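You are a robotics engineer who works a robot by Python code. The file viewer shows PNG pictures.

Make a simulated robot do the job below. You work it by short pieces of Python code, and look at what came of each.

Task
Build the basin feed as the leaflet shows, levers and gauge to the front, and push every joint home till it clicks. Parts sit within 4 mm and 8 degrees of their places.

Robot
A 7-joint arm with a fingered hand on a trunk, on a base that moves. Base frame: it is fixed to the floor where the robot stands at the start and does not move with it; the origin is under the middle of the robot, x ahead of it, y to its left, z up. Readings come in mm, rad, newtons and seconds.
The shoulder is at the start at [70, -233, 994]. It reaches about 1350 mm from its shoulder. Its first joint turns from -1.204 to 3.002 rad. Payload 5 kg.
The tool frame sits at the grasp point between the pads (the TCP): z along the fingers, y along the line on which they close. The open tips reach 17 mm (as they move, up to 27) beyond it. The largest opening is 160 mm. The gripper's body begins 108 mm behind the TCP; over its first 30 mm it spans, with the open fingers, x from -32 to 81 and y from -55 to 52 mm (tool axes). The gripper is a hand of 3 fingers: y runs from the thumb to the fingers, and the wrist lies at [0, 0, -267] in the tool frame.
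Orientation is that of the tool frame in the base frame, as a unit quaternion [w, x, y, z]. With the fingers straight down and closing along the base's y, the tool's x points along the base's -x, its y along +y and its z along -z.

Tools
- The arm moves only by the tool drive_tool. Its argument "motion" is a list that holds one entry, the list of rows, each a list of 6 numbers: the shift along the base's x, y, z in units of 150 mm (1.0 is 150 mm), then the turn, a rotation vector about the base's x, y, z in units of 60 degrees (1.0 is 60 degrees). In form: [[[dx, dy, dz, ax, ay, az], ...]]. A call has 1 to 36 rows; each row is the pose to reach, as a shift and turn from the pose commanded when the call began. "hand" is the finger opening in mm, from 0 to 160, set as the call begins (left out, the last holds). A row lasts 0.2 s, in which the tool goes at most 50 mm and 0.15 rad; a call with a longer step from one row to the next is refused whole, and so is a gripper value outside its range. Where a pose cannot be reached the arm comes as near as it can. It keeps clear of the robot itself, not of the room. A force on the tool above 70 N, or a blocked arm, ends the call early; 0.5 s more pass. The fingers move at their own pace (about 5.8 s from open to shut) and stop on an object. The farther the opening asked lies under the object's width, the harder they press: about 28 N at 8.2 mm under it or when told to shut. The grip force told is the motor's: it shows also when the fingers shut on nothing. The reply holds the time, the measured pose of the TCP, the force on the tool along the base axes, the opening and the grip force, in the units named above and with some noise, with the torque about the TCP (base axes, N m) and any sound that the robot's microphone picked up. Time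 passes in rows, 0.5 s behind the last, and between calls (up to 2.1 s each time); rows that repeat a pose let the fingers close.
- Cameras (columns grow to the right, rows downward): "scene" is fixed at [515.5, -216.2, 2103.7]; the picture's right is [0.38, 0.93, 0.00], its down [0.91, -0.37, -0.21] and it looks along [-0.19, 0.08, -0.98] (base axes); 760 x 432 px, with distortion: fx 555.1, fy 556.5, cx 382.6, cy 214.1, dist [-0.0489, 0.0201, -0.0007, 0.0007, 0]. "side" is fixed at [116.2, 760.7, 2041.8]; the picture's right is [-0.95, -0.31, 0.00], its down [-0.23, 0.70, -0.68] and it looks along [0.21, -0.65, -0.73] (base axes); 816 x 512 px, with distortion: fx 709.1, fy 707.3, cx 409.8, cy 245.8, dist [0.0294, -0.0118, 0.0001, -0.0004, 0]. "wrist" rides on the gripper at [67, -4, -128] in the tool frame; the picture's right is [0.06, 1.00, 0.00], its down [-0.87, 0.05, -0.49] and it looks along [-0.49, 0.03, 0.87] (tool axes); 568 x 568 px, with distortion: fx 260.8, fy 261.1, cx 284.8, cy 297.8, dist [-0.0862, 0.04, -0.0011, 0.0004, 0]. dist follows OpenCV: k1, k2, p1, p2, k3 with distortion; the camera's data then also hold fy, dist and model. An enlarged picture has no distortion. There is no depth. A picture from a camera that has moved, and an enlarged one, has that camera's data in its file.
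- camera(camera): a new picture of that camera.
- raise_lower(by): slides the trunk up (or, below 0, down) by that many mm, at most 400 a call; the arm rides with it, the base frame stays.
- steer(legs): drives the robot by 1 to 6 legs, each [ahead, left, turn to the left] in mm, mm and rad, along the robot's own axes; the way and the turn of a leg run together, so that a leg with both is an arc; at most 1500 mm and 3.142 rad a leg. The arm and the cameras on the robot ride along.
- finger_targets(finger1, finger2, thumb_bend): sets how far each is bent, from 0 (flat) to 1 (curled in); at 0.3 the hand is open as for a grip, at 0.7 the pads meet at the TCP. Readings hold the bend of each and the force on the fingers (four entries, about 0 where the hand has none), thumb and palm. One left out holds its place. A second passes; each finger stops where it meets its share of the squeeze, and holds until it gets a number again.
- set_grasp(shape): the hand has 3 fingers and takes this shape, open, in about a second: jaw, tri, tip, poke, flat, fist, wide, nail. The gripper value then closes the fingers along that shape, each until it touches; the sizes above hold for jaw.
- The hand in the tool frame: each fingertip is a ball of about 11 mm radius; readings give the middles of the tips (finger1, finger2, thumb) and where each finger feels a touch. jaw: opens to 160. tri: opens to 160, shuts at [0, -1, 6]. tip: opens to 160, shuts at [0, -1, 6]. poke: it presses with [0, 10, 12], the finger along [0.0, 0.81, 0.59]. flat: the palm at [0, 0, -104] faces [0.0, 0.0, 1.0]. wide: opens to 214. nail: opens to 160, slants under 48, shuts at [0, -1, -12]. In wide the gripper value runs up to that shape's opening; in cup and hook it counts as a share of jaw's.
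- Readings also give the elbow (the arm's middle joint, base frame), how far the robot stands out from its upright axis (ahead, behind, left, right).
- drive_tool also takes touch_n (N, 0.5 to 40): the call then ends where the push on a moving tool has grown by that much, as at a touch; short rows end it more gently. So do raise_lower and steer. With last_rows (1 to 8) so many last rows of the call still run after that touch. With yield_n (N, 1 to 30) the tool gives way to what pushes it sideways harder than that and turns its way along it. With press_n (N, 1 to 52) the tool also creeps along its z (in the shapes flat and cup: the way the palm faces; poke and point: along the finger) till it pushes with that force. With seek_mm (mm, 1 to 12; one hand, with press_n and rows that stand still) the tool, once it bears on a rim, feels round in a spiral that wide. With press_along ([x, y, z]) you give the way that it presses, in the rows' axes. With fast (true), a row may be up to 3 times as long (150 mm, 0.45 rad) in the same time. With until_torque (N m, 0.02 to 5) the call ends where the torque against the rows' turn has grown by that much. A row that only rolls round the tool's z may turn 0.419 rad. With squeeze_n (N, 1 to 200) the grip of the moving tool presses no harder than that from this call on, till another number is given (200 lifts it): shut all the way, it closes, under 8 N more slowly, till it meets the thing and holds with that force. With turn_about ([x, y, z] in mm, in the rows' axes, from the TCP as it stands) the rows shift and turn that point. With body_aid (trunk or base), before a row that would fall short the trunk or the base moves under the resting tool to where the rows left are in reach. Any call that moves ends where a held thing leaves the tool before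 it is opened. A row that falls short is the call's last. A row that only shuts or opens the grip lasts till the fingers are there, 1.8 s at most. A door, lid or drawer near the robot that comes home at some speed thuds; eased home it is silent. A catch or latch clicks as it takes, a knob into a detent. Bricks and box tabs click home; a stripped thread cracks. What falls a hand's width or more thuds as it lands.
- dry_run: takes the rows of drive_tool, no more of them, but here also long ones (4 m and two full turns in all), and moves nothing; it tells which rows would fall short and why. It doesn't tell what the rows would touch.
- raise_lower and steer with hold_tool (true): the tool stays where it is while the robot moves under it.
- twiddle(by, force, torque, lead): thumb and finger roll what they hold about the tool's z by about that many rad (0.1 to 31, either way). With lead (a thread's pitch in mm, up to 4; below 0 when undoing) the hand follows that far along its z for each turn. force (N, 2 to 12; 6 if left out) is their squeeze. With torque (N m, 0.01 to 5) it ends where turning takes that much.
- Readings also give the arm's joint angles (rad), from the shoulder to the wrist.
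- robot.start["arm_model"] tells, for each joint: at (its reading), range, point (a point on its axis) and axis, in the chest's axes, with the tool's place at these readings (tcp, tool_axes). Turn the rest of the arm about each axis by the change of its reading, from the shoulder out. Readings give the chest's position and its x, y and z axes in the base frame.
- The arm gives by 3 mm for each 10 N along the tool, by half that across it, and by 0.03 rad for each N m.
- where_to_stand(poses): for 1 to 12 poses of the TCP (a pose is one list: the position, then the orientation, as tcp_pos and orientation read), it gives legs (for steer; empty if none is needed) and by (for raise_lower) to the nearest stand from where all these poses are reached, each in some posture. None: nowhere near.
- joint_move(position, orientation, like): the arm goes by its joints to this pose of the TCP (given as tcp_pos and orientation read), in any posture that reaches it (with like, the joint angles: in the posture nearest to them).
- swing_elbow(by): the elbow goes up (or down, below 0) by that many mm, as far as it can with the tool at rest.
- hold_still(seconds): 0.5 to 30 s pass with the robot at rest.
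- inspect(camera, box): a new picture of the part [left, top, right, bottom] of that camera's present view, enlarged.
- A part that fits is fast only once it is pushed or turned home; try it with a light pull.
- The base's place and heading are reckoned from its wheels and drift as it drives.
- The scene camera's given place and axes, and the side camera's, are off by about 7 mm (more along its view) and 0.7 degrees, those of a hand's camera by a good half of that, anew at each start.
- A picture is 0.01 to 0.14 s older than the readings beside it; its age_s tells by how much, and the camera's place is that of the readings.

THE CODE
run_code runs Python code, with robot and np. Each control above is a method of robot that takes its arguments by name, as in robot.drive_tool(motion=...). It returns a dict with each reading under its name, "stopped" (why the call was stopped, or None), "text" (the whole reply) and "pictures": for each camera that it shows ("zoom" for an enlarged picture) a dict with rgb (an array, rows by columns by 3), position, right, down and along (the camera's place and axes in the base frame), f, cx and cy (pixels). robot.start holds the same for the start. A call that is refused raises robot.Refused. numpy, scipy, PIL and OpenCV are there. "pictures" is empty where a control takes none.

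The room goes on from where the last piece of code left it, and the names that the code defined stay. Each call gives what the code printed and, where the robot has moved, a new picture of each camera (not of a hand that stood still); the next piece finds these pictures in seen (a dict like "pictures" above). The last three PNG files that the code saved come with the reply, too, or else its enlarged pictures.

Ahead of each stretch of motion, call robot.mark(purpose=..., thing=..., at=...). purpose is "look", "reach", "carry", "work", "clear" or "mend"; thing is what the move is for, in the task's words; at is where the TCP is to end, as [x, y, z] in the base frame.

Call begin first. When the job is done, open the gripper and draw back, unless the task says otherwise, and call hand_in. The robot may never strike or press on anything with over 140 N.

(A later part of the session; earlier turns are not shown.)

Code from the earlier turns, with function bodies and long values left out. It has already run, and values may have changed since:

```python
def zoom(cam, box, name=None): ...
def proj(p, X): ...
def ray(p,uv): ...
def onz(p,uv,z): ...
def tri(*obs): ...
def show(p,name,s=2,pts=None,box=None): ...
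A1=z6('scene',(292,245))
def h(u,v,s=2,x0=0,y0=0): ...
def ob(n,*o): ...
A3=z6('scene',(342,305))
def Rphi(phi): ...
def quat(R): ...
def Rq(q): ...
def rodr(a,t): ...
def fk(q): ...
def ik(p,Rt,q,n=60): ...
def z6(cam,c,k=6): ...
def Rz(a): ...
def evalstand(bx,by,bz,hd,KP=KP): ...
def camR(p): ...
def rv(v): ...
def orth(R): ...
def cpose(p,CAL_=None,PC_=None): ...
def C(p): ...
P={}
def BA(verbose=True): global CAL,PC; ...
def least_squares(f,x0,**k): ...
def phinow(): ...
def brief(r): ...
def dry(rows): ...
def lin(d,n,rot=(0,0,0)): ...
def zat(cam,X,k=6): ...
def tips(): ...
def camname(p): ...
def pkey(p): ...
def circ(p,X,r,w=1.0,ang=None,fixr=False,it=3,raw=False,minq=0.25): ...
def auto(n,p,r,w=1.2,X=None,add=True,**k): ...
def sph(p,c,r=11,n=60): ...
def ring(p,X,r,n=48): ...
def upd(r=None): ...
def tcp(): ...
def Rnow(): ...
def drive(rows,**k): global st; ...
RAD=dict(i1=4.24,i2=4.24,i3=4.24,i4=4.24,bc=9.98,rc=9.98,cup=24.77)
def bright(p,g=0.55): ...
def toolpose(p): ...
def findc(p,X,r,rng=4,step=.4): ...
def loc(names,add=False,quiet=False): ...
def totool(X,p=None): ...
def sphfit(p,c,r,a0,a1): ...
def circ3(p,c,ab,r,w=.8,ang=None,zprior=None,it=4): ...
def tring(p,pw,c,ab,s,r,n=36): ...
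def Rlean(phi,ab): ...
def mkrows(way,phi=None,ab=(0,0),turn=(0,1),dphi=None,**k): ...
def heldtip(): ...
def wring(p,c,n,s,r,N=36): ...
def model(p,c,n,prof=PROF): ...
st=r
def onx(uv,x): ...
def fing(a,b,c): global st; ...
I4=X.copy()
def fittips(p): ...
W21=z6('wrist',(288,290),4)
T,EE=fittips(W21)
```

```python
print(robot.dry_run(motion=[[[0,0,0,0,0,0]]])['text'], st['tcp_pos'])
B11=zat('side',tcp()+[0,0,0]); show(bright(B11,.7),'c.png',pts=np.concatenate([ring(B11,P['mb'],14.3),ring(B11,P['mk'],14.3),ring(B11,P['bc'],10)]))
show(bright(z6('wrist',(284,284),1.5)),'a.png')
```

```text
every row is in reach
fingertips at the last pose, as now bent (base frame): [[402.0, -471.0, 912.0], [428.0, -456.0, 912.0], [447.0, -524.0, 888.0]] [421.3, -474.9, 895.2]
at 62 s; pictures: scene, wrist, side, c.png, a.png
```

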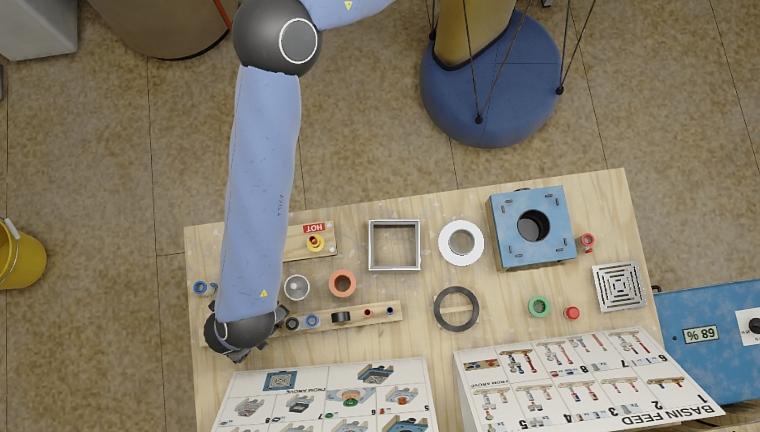

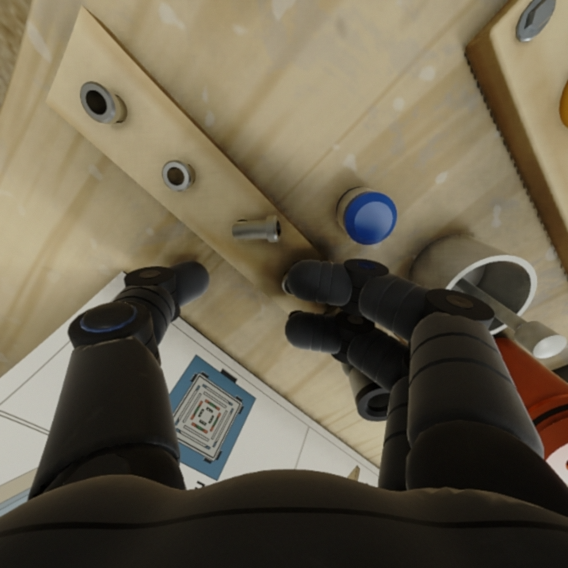

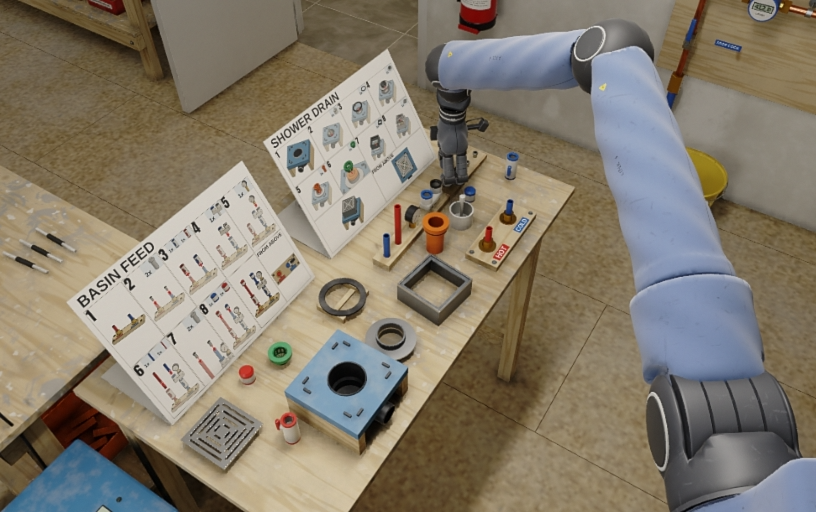

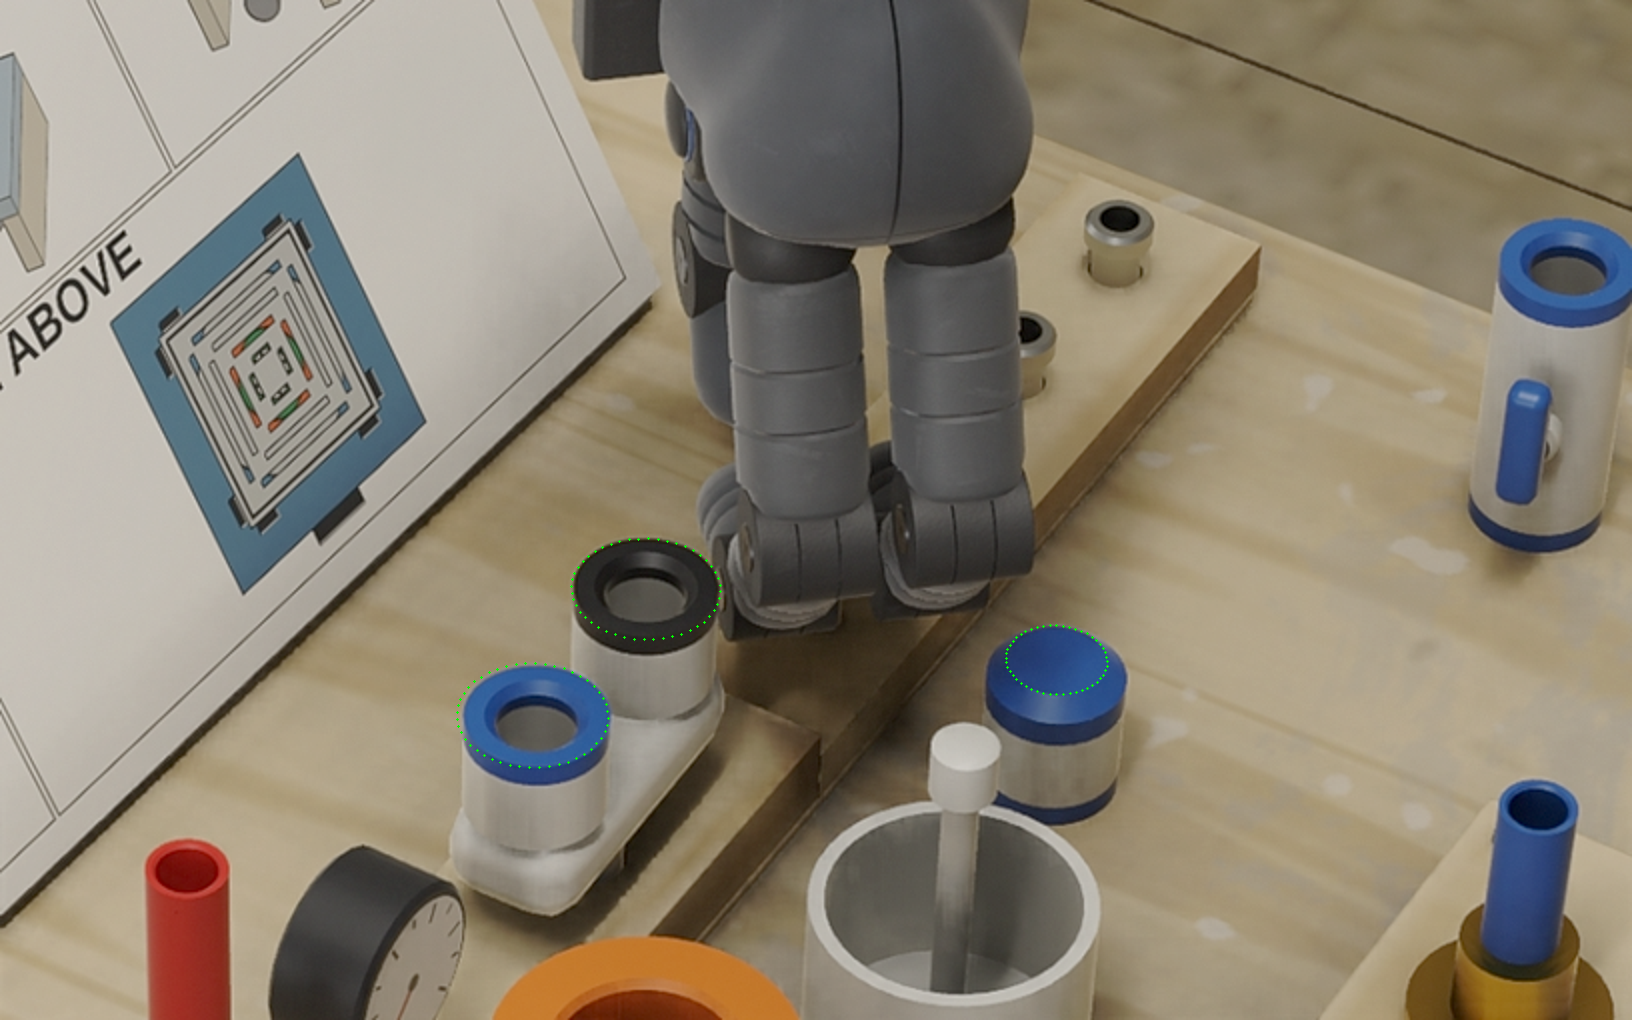

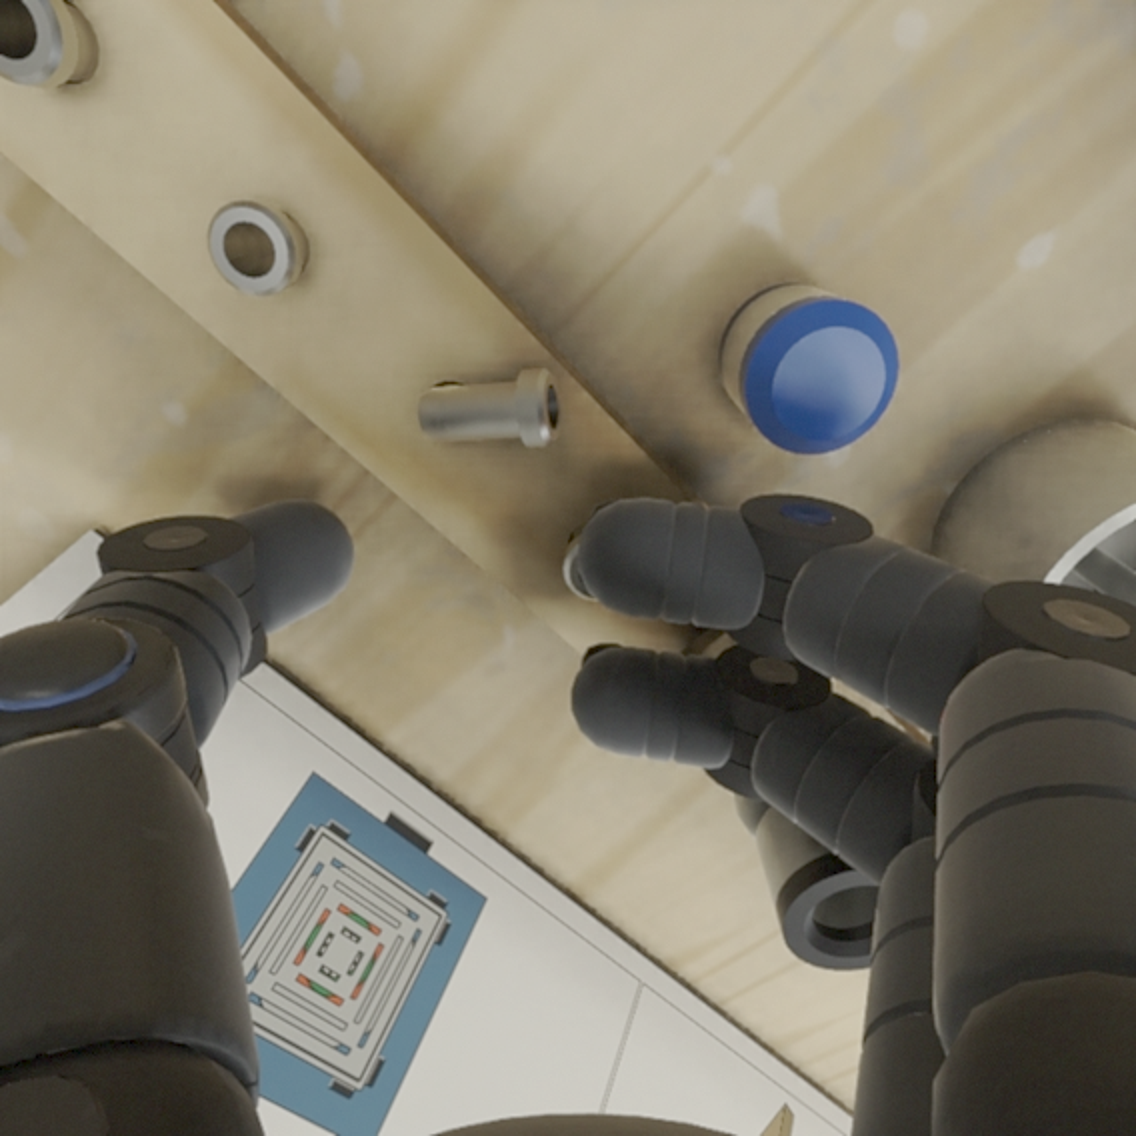

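```python
GI=np.array([-0.7,4.3,0])
tgt=P['i2']-Rphi(232)@GI; tgt[2]=935
robot.mark(purpose='mend',thing='insert for the cold stub',at=tgt.round().tolist())
drive(mkrows([tcp()+[0,0,38],tgt],phi=232,step=25,acc=9,rad=15,turn=(.25,1)))
r=robot.set_grasp(shape='nail'); st=r; brief(r)
loc(['i1','i2','bc','bv'],add=True)
tgt[2]=900
robot.mark(purpose='reach',thing='insert for the cold stub',at=tgt.round().tolist())
rows=mkrows([tgt],phi=232,nmin=27)
for i,r_ in enumerate(rows): r_[2]=rows[-1][2]*((i+1)/len(rows))**3
drive(rows,hand=15)
loc(['i1','i2','bc','bv'],add=True)
W21=z6('wrist',(288,295),4); T,EE=fittips(W21); print(totool(P['i2']))
show(bright(W21),'a.png',pts=np.concatenate([EE,ring(W21,P['i2'],4.24)]))
```

```text
t 64.1 tcp [400.0, -554.0, 933.0] phi 232.2 tilt [5. 9.] F [0.2, 0.5, -0.7] T [-0.01, 0.01, -0.02] w 80.9 g 20.2 stop None
   tips [[14.9, 10.9, -15.7], [-15.0, 11.9, -16.0], [-0.1, -57.5, 7.9]] ff [0.0, 0.1, 0.1, 0.0, 0.0, 0.1] q [-0.321, 1.852, -0.785, 0.862, -0.7, 0.873, -0.958]
    joints allow a turn about the tool's z of : [4.538, -3.491]
   cam-tcp [ 401.1  -553.31  933.58] phi 232.07 tilt [6.3 7.8]
t 65.4 tcp [400.1, -553.7, 933.0] phi 232.1 tilt [6. 5.] F [-0.1, 0.0, 0.3] T [0.0, -0.02, -0.02] w 157.9 g 0.1 stop None
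   tips [[15.1, 86.5, 8.0], [-14.9, 85.8, 7.8], [0.5, -91.9, 4.7]] ff [0.0, 0.0, 0.0, 0.0, 0.0, 0.0] q [-0.319, 1.852, -0.785, 0.864, -0.7, 0.869, -0.955]
loc ['i1', 'i2', 'bc', 'bv'] res 0.04 true [ 401.69 -554.31  933.78] minus raw [ 0.57 -0.97  0.36] phi 231.98 tilt [4.5 6.6]
t 73.6 tcp [400.2, -553.0, 901.8] phi 232.1 tilt [-1.  2.] F [0.0, -0.1, 0.9] T [0.01, 0.01, -0.03] w 15.8 g 0.0 stop None
   tips [[14.7, 18.2, -11.6], [-15.2, 17.8, -11.6], [0.5, -19.9, -12.9]] ff [0.1, 0.1, 0.0, 0.0, 0.0, 0.1] q [-0.382, 1.822, -0.735, 0.857, -0.677, 0.841, -0.939]
    joints allow a turn about the tool's z of : [4.538, -3.316]
   cam-tcp [ 399.04 -553.39  900.54] phi 232.06 tilt [-0.5  1. ]
  skip bc 10.125177031180689 0.48333333333333334
loc ['i1', 'i2', 'bv'] res 0.02 true [ 400.56 -553.75  901.78] minus raw [ 1.51 -0.35  1.24] phi 231.92 tilt [-1.  -0.1]
  tip [14.22 17.52 -8.58] 9.96
  tip [-15.97  17.47  -8.75] 10.18
  tip [ -0.65 -19.59 -10.31] 11.14
[-1.339  3.453 14.433]
at 74 s; pictures: scene, wrist, side, a.png
```

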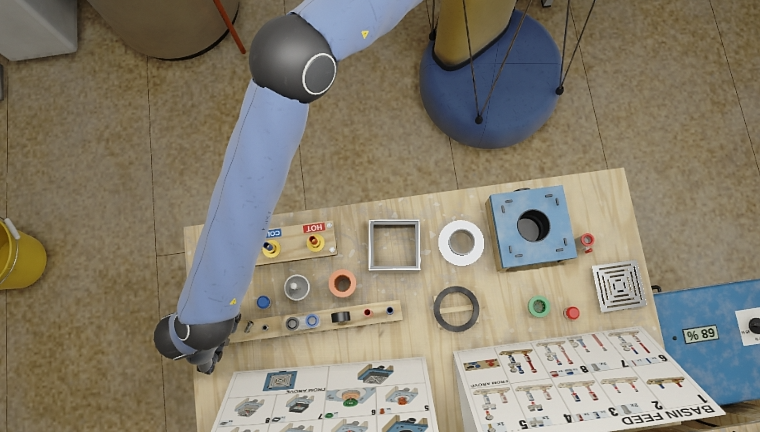

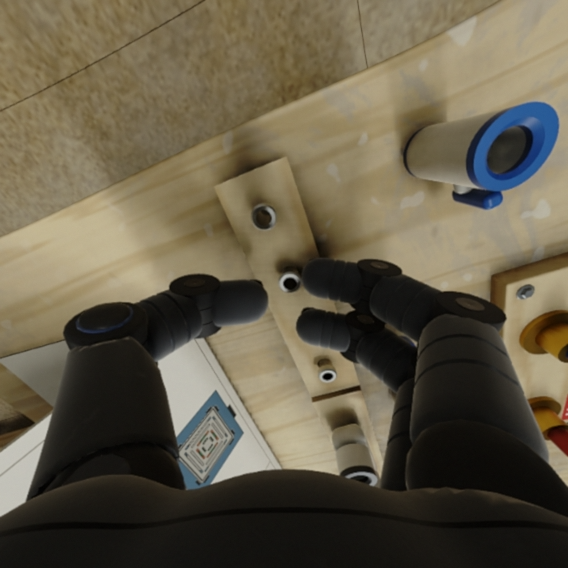

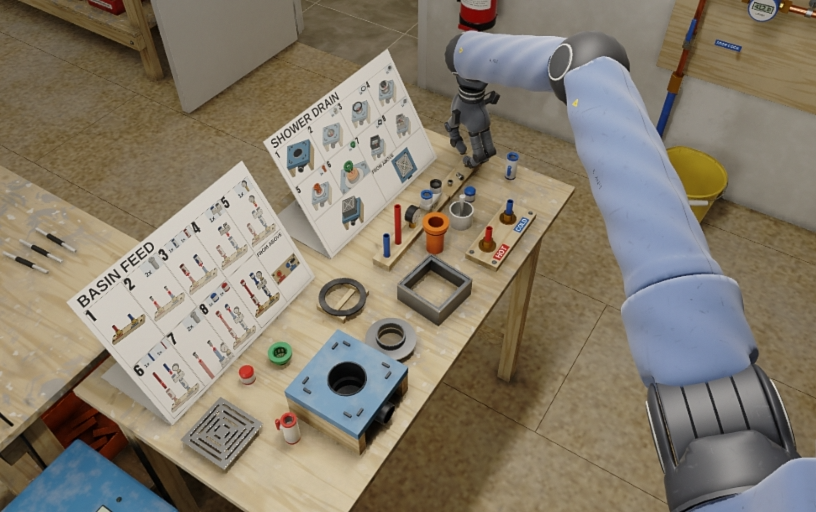

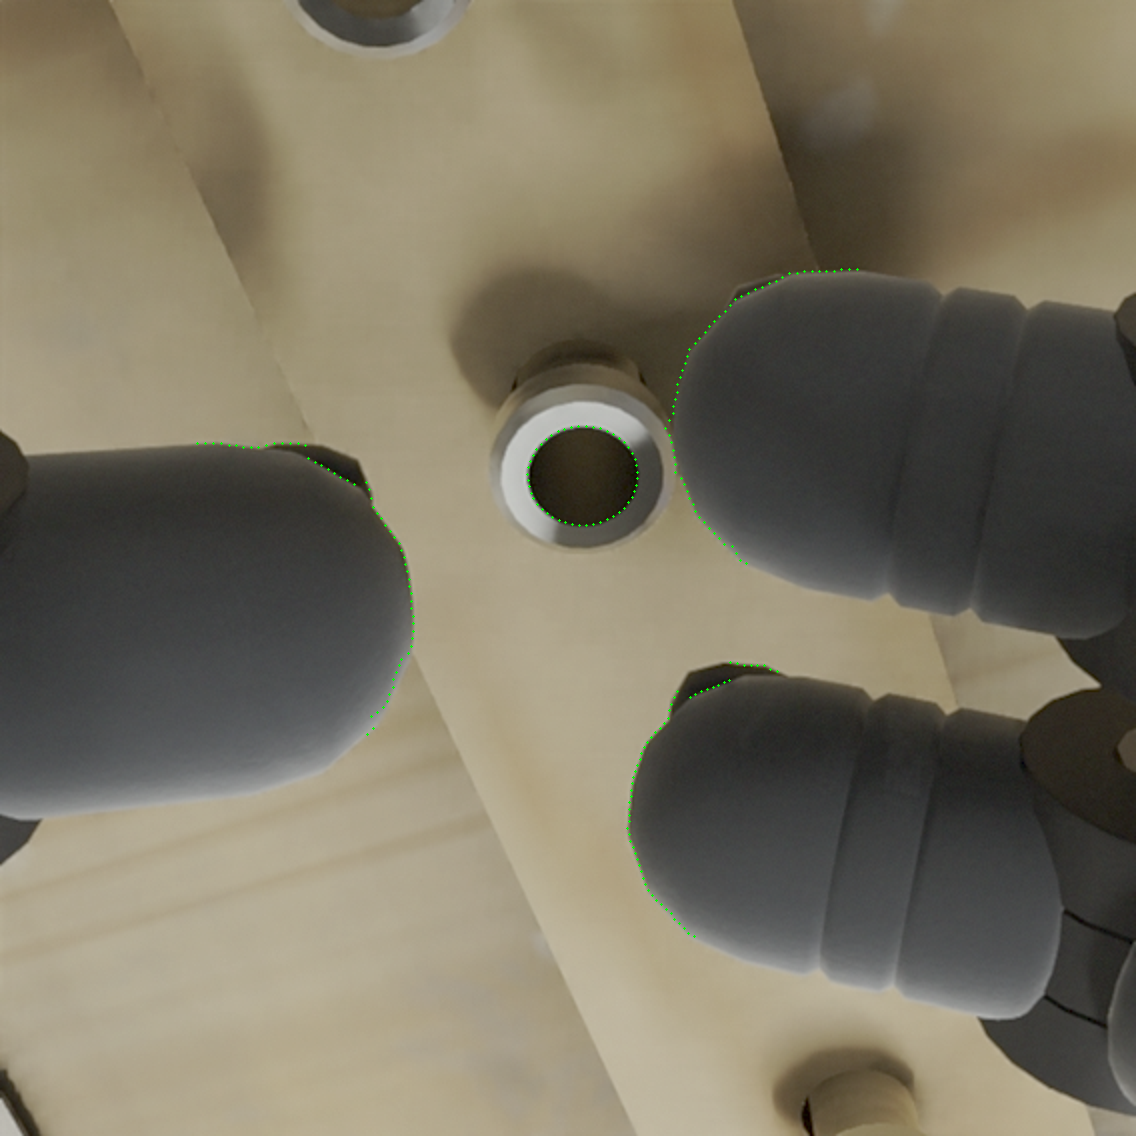

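```python
GI=np.array([-0.75,4.8,0])
tgt=P['i2']-Rphi(232)@GI; tgt[2]=877
robot.mark(purpose='reach',thing='insert for the cold stub',at=tgt.round().tolist())
drive(mkrows([tgt+[0,0,14],tgt],phi=232,step=6,acc=4,rad=6,turn=(0,.5)),hand=12)
RAD['i4']=4.24
loc(['i1','i2','bc','bv','i4'])
W21=z6('wrist',(288,300),4); T,EE=fittips(W21); print(totool(P['i2']))
show(bright(W21),'a.png',pts=np.concatenate([EE,ring(W21,P['i2'],4.24)]))
B11=zat('side',tcp()+[0,0,20]); show(bright(B11,.7),'c.png',3,box=(200,100,620,450))
```

```text
t 75.1 tcp [401.3, -553.9, 874.7] phi 232.1 tilt [-3.  1.] F [0.2, 0.5, 0.1] T [0.01, 0.0, 0.04] w 11.7 g 0.1 stop None
   tips [[14.4, 18.0, -12.1], [-14.7, 16.4, -11.9], [-0.9, -17.9, -13.7]] ff [0.0, 0.0, 0.0, 0.0, 0.0, 0.1] q [-0.485, 1.794, -0.651, 0.831, -0.648, 0.838, -0.92]
    joints allow a turn about the tool's z of : [4.363, -3.316]
   cam-tcp [ 400.78 -553.9   874.44] phi 231.97 tilt [-2.5  0.6]
  skip bc 9.820423803746976 0.5
loc ['i1', 'i2', 'i4'] res 0.13 true [ 402.6  -554.25  875.61] minus raw [ 1.82 -0.35  1.17] phi 231.75 tilt [-2.3 -1.7]
  tip [14.18 15.81 -8.68] 10.1
  tip [-15.62  16.01  -9.15] 10.34
  tip [ -0.74 -17.11 -10.28] 11.04
[ -0.417   5.394 -11.735]
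at 75 s; pictures: scene, wrist, side, a.png, c.png
```

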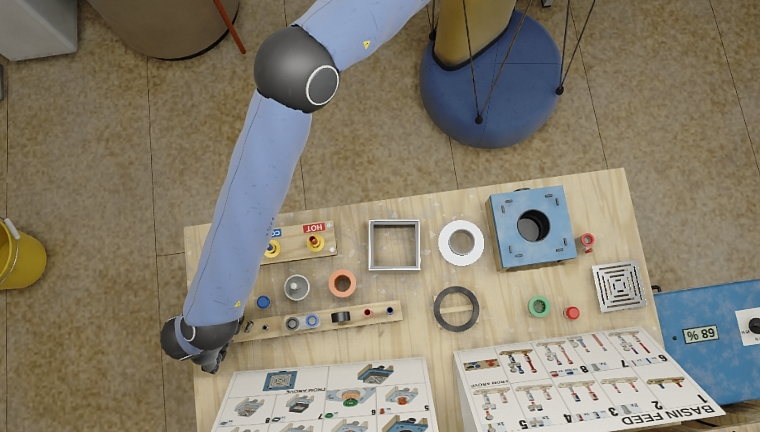

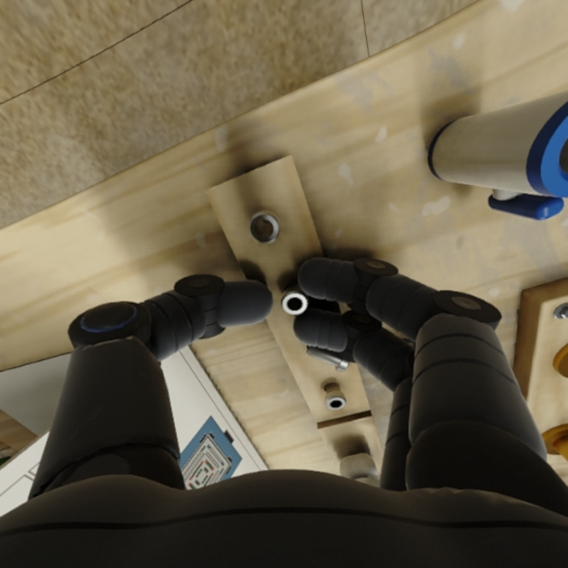

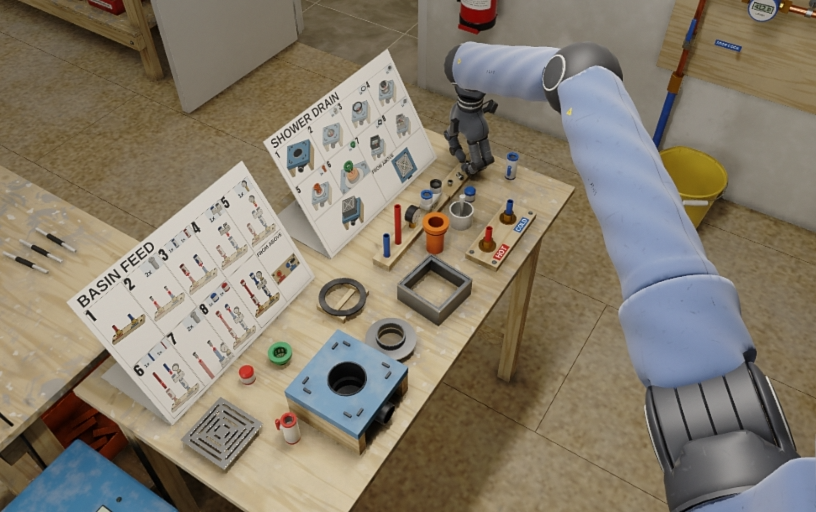

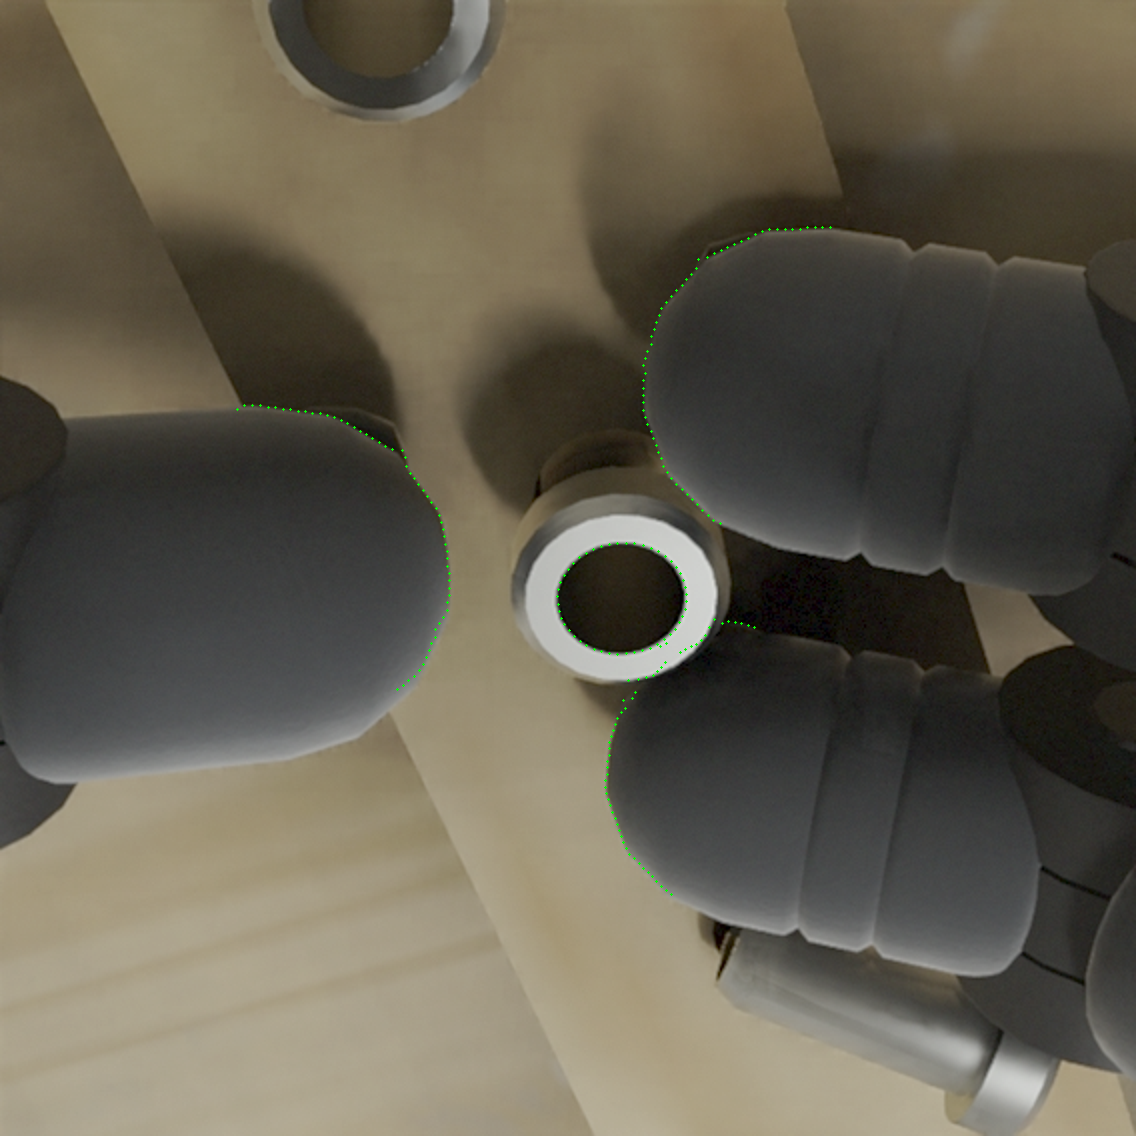

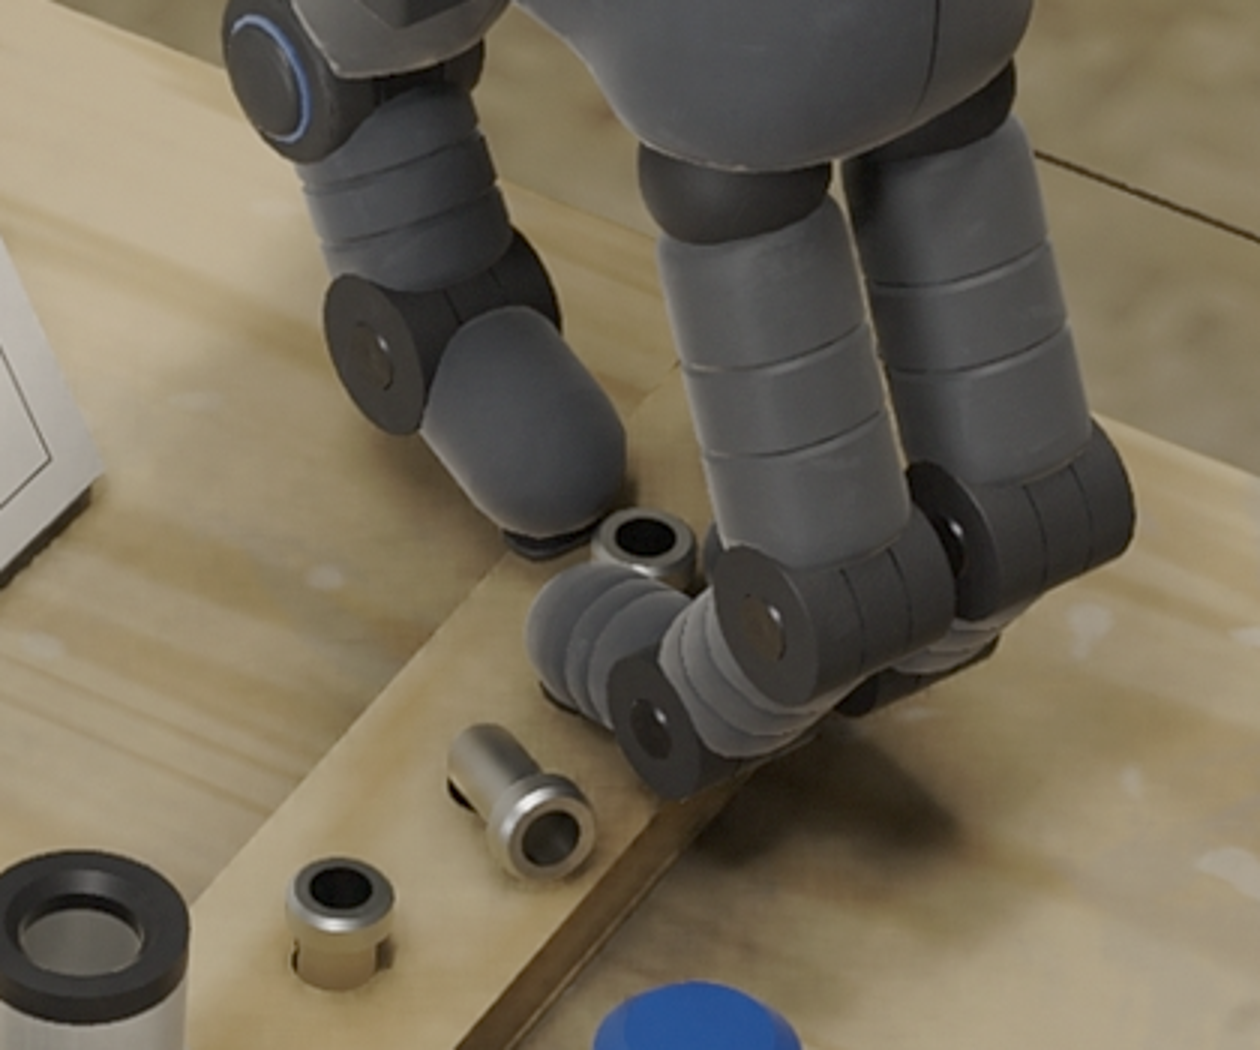

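```python
drive(lin(Rnow()@[0.15,0.2,0.3],1)*4,hand=3,squeeze_n=6)
loc(['i1','i4'])
W22=z6('wrist',(290,303),5); T,EE=fittips(W22); print(totool(P['i2']))
x,sh,E=circ3(W22,totool(P['i2']),[0,0],4.3,w=1.2,zprior=.02); print(x,np.degrees(np.arctan(x[3:])),sh)
show(bright(W22),'a.png',pts=np.concatenate([E]))
```

```text
t 76.7 tcp [401.5, -552.6, 874.7] phi 232.1 tilt [-3.  1.] F [0.3, -0.7, -0.3] T [-0.01, 0.03, 0.01] w 2.5 g 4.3 stop None
   tips [[14.9, 10.3, -12.0], [-15.1, 11.1, -12.1], [0.0, -13.6, -13.3]] ff [1.5, 1.6, 0.0, 0.0, 2.4, 0.0] q [-0.48, 1.794, -0.654, 0.834, -0.648, 0.836, -0.92]
    mean force : [0.52, 0.0, -0.03]
    touch : [[6.9, 5.5, -12.2], [-6.4, 6.1, -12.7], [1.0, -3.5, -14.6]]
    joints allow a turn about the tool's z of : [4.363, -3.316]
   cam-tcp [ 402.85 -552.84  874.59] phi 232.00 tilt [ 0.7 -0.6]
loc ['i1', 'i4'] res 0.01 true [ 402.83 -553.44  875.24] minus raw [-0.02 -0.6   0.65] phi 231.79 tilt [0.9 0.1]
  tip [14.13  9.67 -9.16] 10.08
  tip [-16.29   8.84  -9.31] 8.78
  tip [ -1.11 -12.96 -10.67] 11.5
[  0.32    5.057 -12.117]
[  9.412   3.331 -28.574   0.024  -0.229] [  1.353 -12.899] 0.49166666666666664
at 77 s; pictures: scene, wrist, side, a.png
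```

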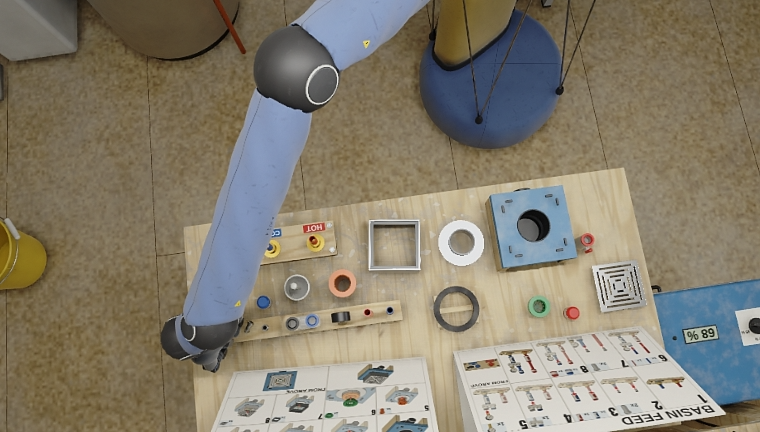

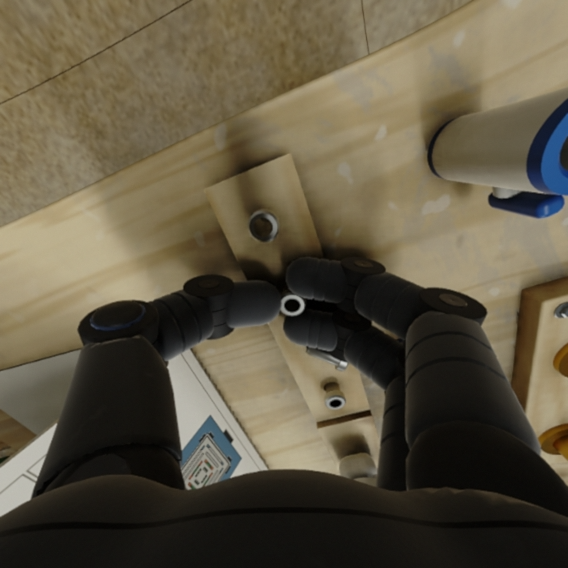

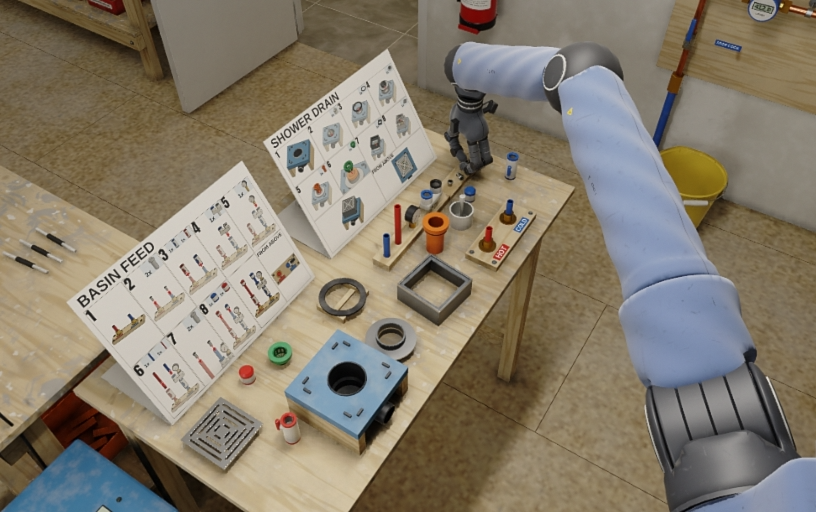

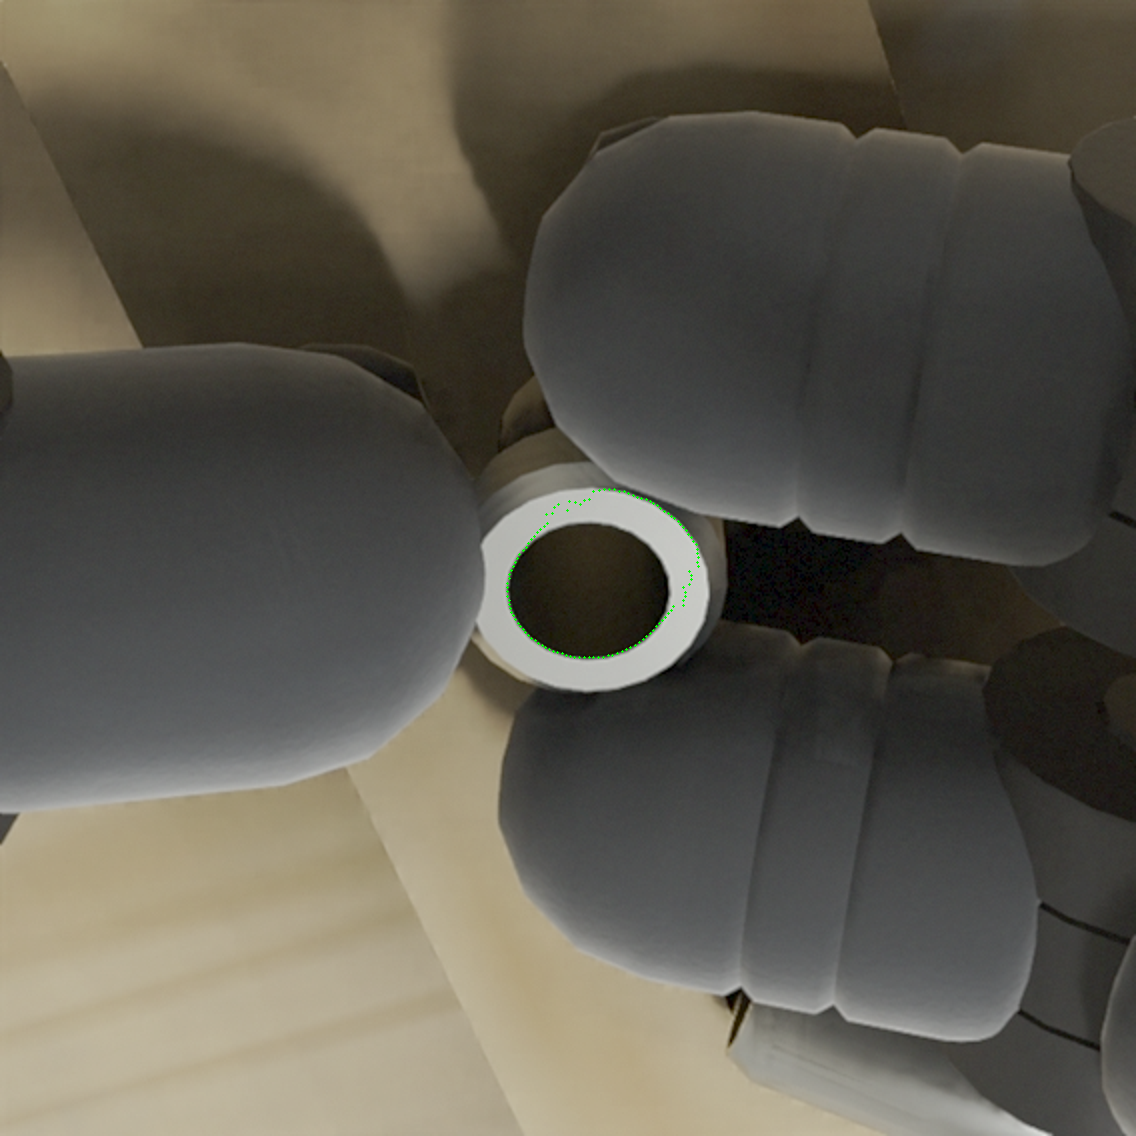

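```python
def inhand(z=-12.1,r=4.3,y=4.3,name='a.png',ang=None,ab=(0,0)):
    p=z6('wrist',(290,303),5); t,R=toolpose(p); X=findc(p,t+R@[-.7,y,z],r,rng=3,step=.25)
    x,sh,E=circ3(p,totool(X,p),ab,r,w=.5,zprior=.01,ang=ang); print('in hand',x[:3].round(2),'tilt deg',np.degrees(np.arctan(x[3:])).round(1),'inl %.2f'%sh)
    if name: show(bright(p),name,pts=np.concatenate([E,tring(p,p,x[:3],x[3:],23.2,5.05),tring(p,p,x[:3],x[3:],25.1,4.2)]))
    return x,p
x,p=inhand()
robot.mark(purpose='carry',thing='insert for the cold stub',at=[264,-401,930])
drive(lin([0,0,8],3))
loc(['i1','i4','bv','bc'])
x,p=inhand()
```

```text
in hand [ -2.14   4.12 -10.37] tilt deg [2.1 1.9] inl 1.00
t 77.6 tcp [402.0, -554.1, 883.2] phi 232.1 tilt [-1.  2.] F [-0.4, 0.4, -0.6] T [0.03, 0.01, 0.0] w 2.5 g 5.6 stop None
   tips [[14.9, 10.3, -12.0], [-15.1, 11.1, -12.1], [0.0, -13.6, -13.3]] ff [1.7, 2.0, 0.0, 0.0, 2.8, 0.0] q [-0.463, 1.801, -0.672, 0.834, -0.654, 0.841, -0.925]
    touch : [[7.4, 5.3, -12.0], [-7.3, 7.0, -12.3], [-0.2, -2.1, -14.2]]
    joints allow a turn about the tool's z of : [4.363, -3.316]
   cam-tcp [ 401.14 -553.92  883.41] phi 232.07 tilt [ 0.3 -0. ]
  skip bc 10.235507914591198 0.425
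loc ['i1', 'i4'] res 0.02 true [ 403.   -554.37  882.77] minus raw [ 1.86 -0.45 -0.64] phi 231.77 tilt [ 1. -0.]
in hand [ -2.22   4.19 -10.28] tilt deg [2.1 1.9] inl 1.00
at 78 s; pictures: scene, wrist, side, a.png
```

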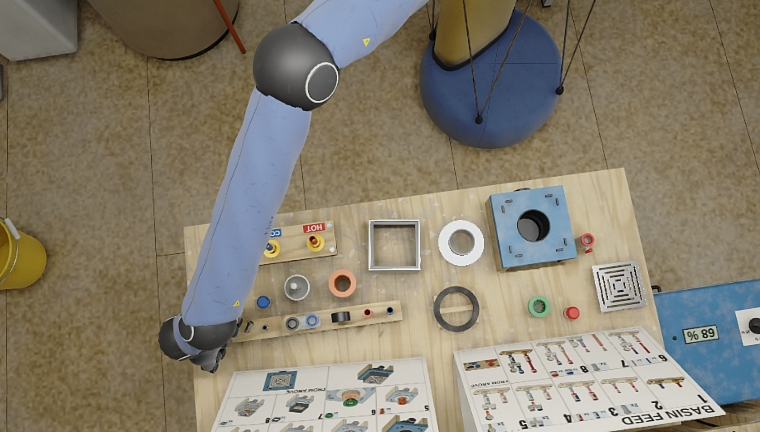

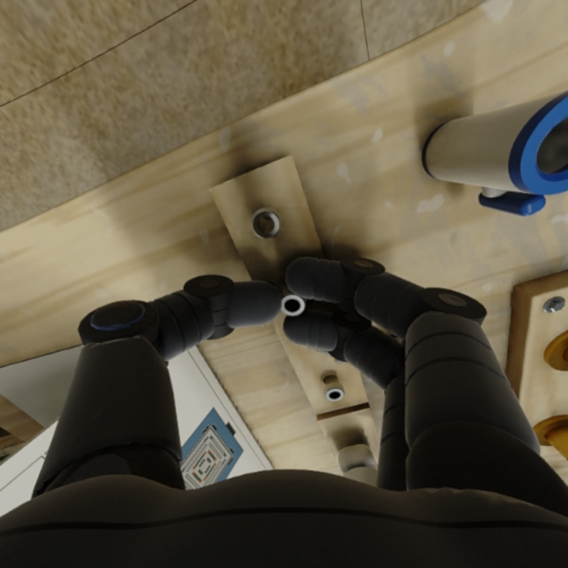

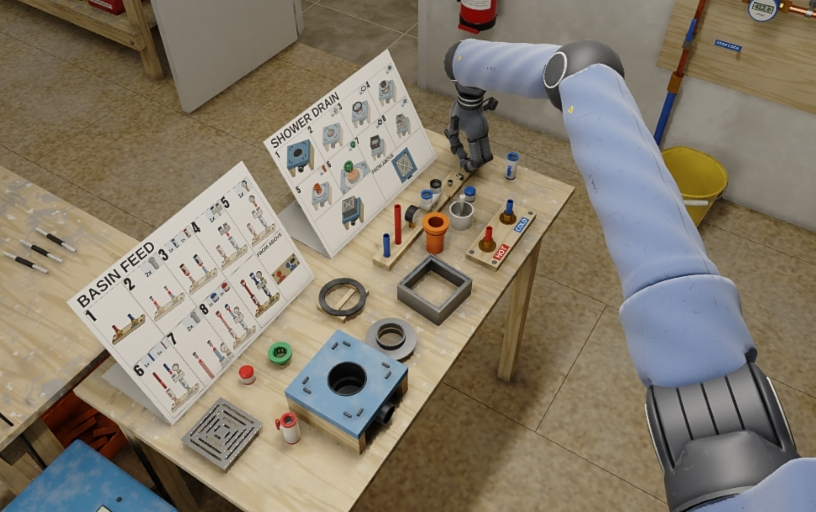

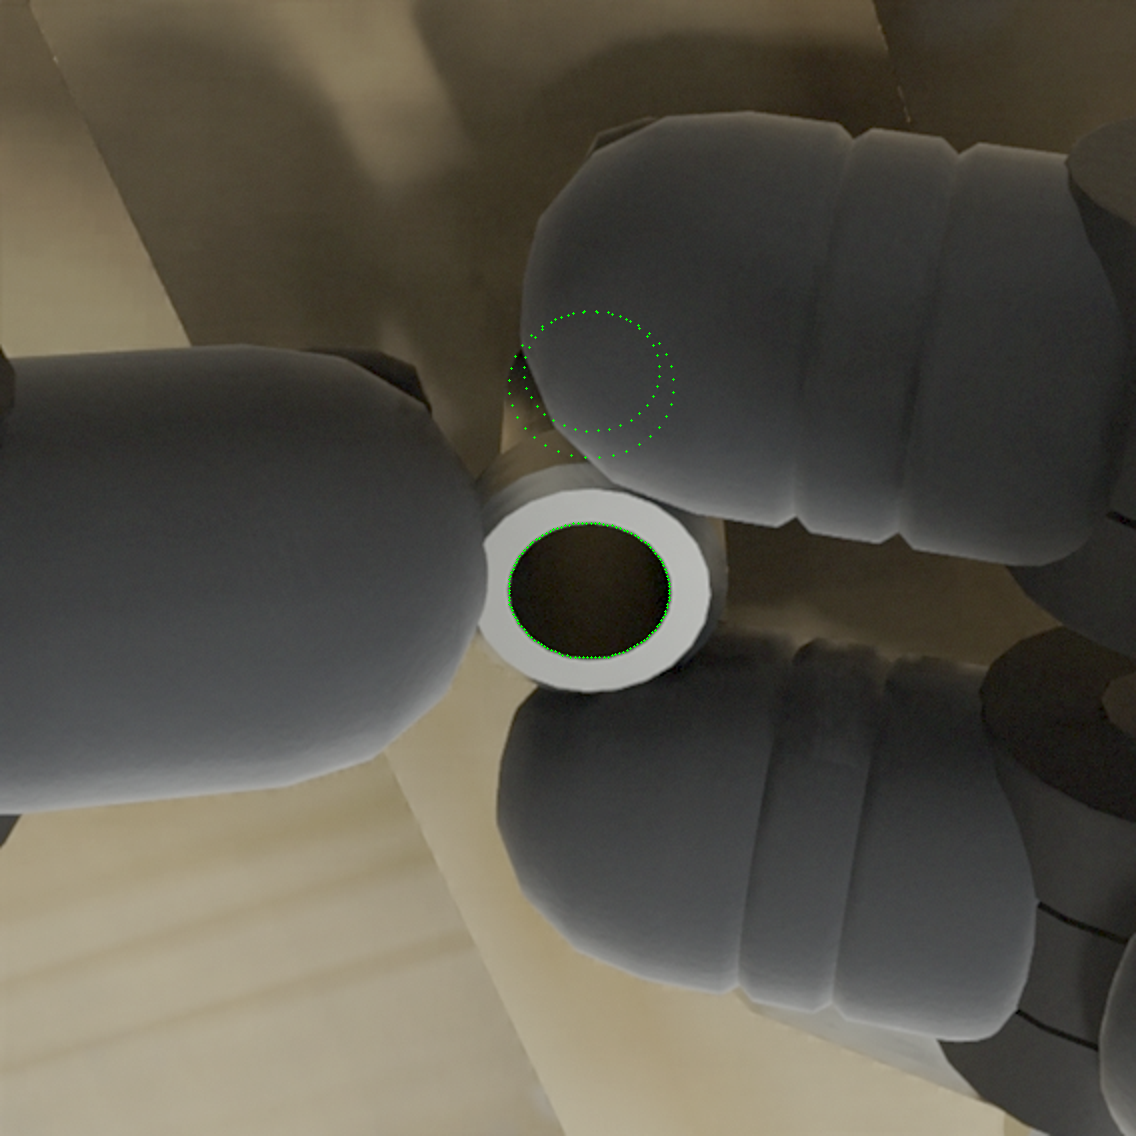

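```python
x,p=inhand(r=4.24,name=None)
HELD=dict(c=x[:3],ab=x[3:],L=25.1)
ZP=0.7   # pipe top above its inner edge
Rt=Rlean(215,HELD['ab']); tgt=P['cold']+[0,0,ZP+7]-Rt@heldtip(); print(tgt)
rows=mkrows([tcp()+[0,0,62],tgt+[12,-12,20],tgt],phi=215,ab=HELD['ab'],step=30,acc=7,rad=(48,30),turn=(.1,.9))
robot.mark(purpose='carry',thing='insert for the cold stub',at=tgt.round().tolist())
drive(rows)
x,p=inhand(r=4.24)
for n,pp,r in (('or',A3,29.3),('or',A3,18),('hotfl',A1,19.8),('coldfl',A1,19.8)): auto(n,pp,r,add=False)
```

```text
in hand [ -1.23   4.06 -11.94] tilt deg [2.1 1.9] inl 0.99
[ 262.368 -401.909  952.558]
t 81.3 tcp [259.3, -401.1, 951.4] phi 215.3 tilt [45. -4.] F [0.3, 0.2, -0.6] T [0.02, -0.02, -0.03] w 0.2 g 4.7 stop None
   tips [[14.9, 10.3, -12.0], [-15.3, 9.5, -11.1], [0.7, -11.7, -13.7]] ff [3.6, 2.7, 0.1, 0.0, 3.6, 0.0] q [0.269, 2.166, -1.353, 1.641, -0.468, 0.492, -0.421]
    touch : [[7.3, 5.9, -11.5], [-7.1, 8.4, -12.2], [0.7, -2.2, -12.9]]
    joints allow a turn about the tool's z of : [3.84, -3.316]
   cam-tcp [ 260.01 -401.14  952.27] phi 215.29 tilt [44.  -3.9]
in hand [ -0.7    4.85 -11.71] tilt deg [-1.5 -3. ] inl 1.00
or scene [ 398.18 -274.69  942.71] r 28.94 rms 0.05 inl 0.96
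or scene [ 398.17 -274.69  942.71] r 18.16 rms 0.03 inl 1.00
hotfl scene [ 284.89 -301.27  879.2 ] r 19.95 rms 0.04 inl 0.98
coldfl scene [ 260.23 -398.03  878.94] r 19.95 rms 0.05 inl 0.92
at 81 s; pictures: scene, wrist, side, a.png
```

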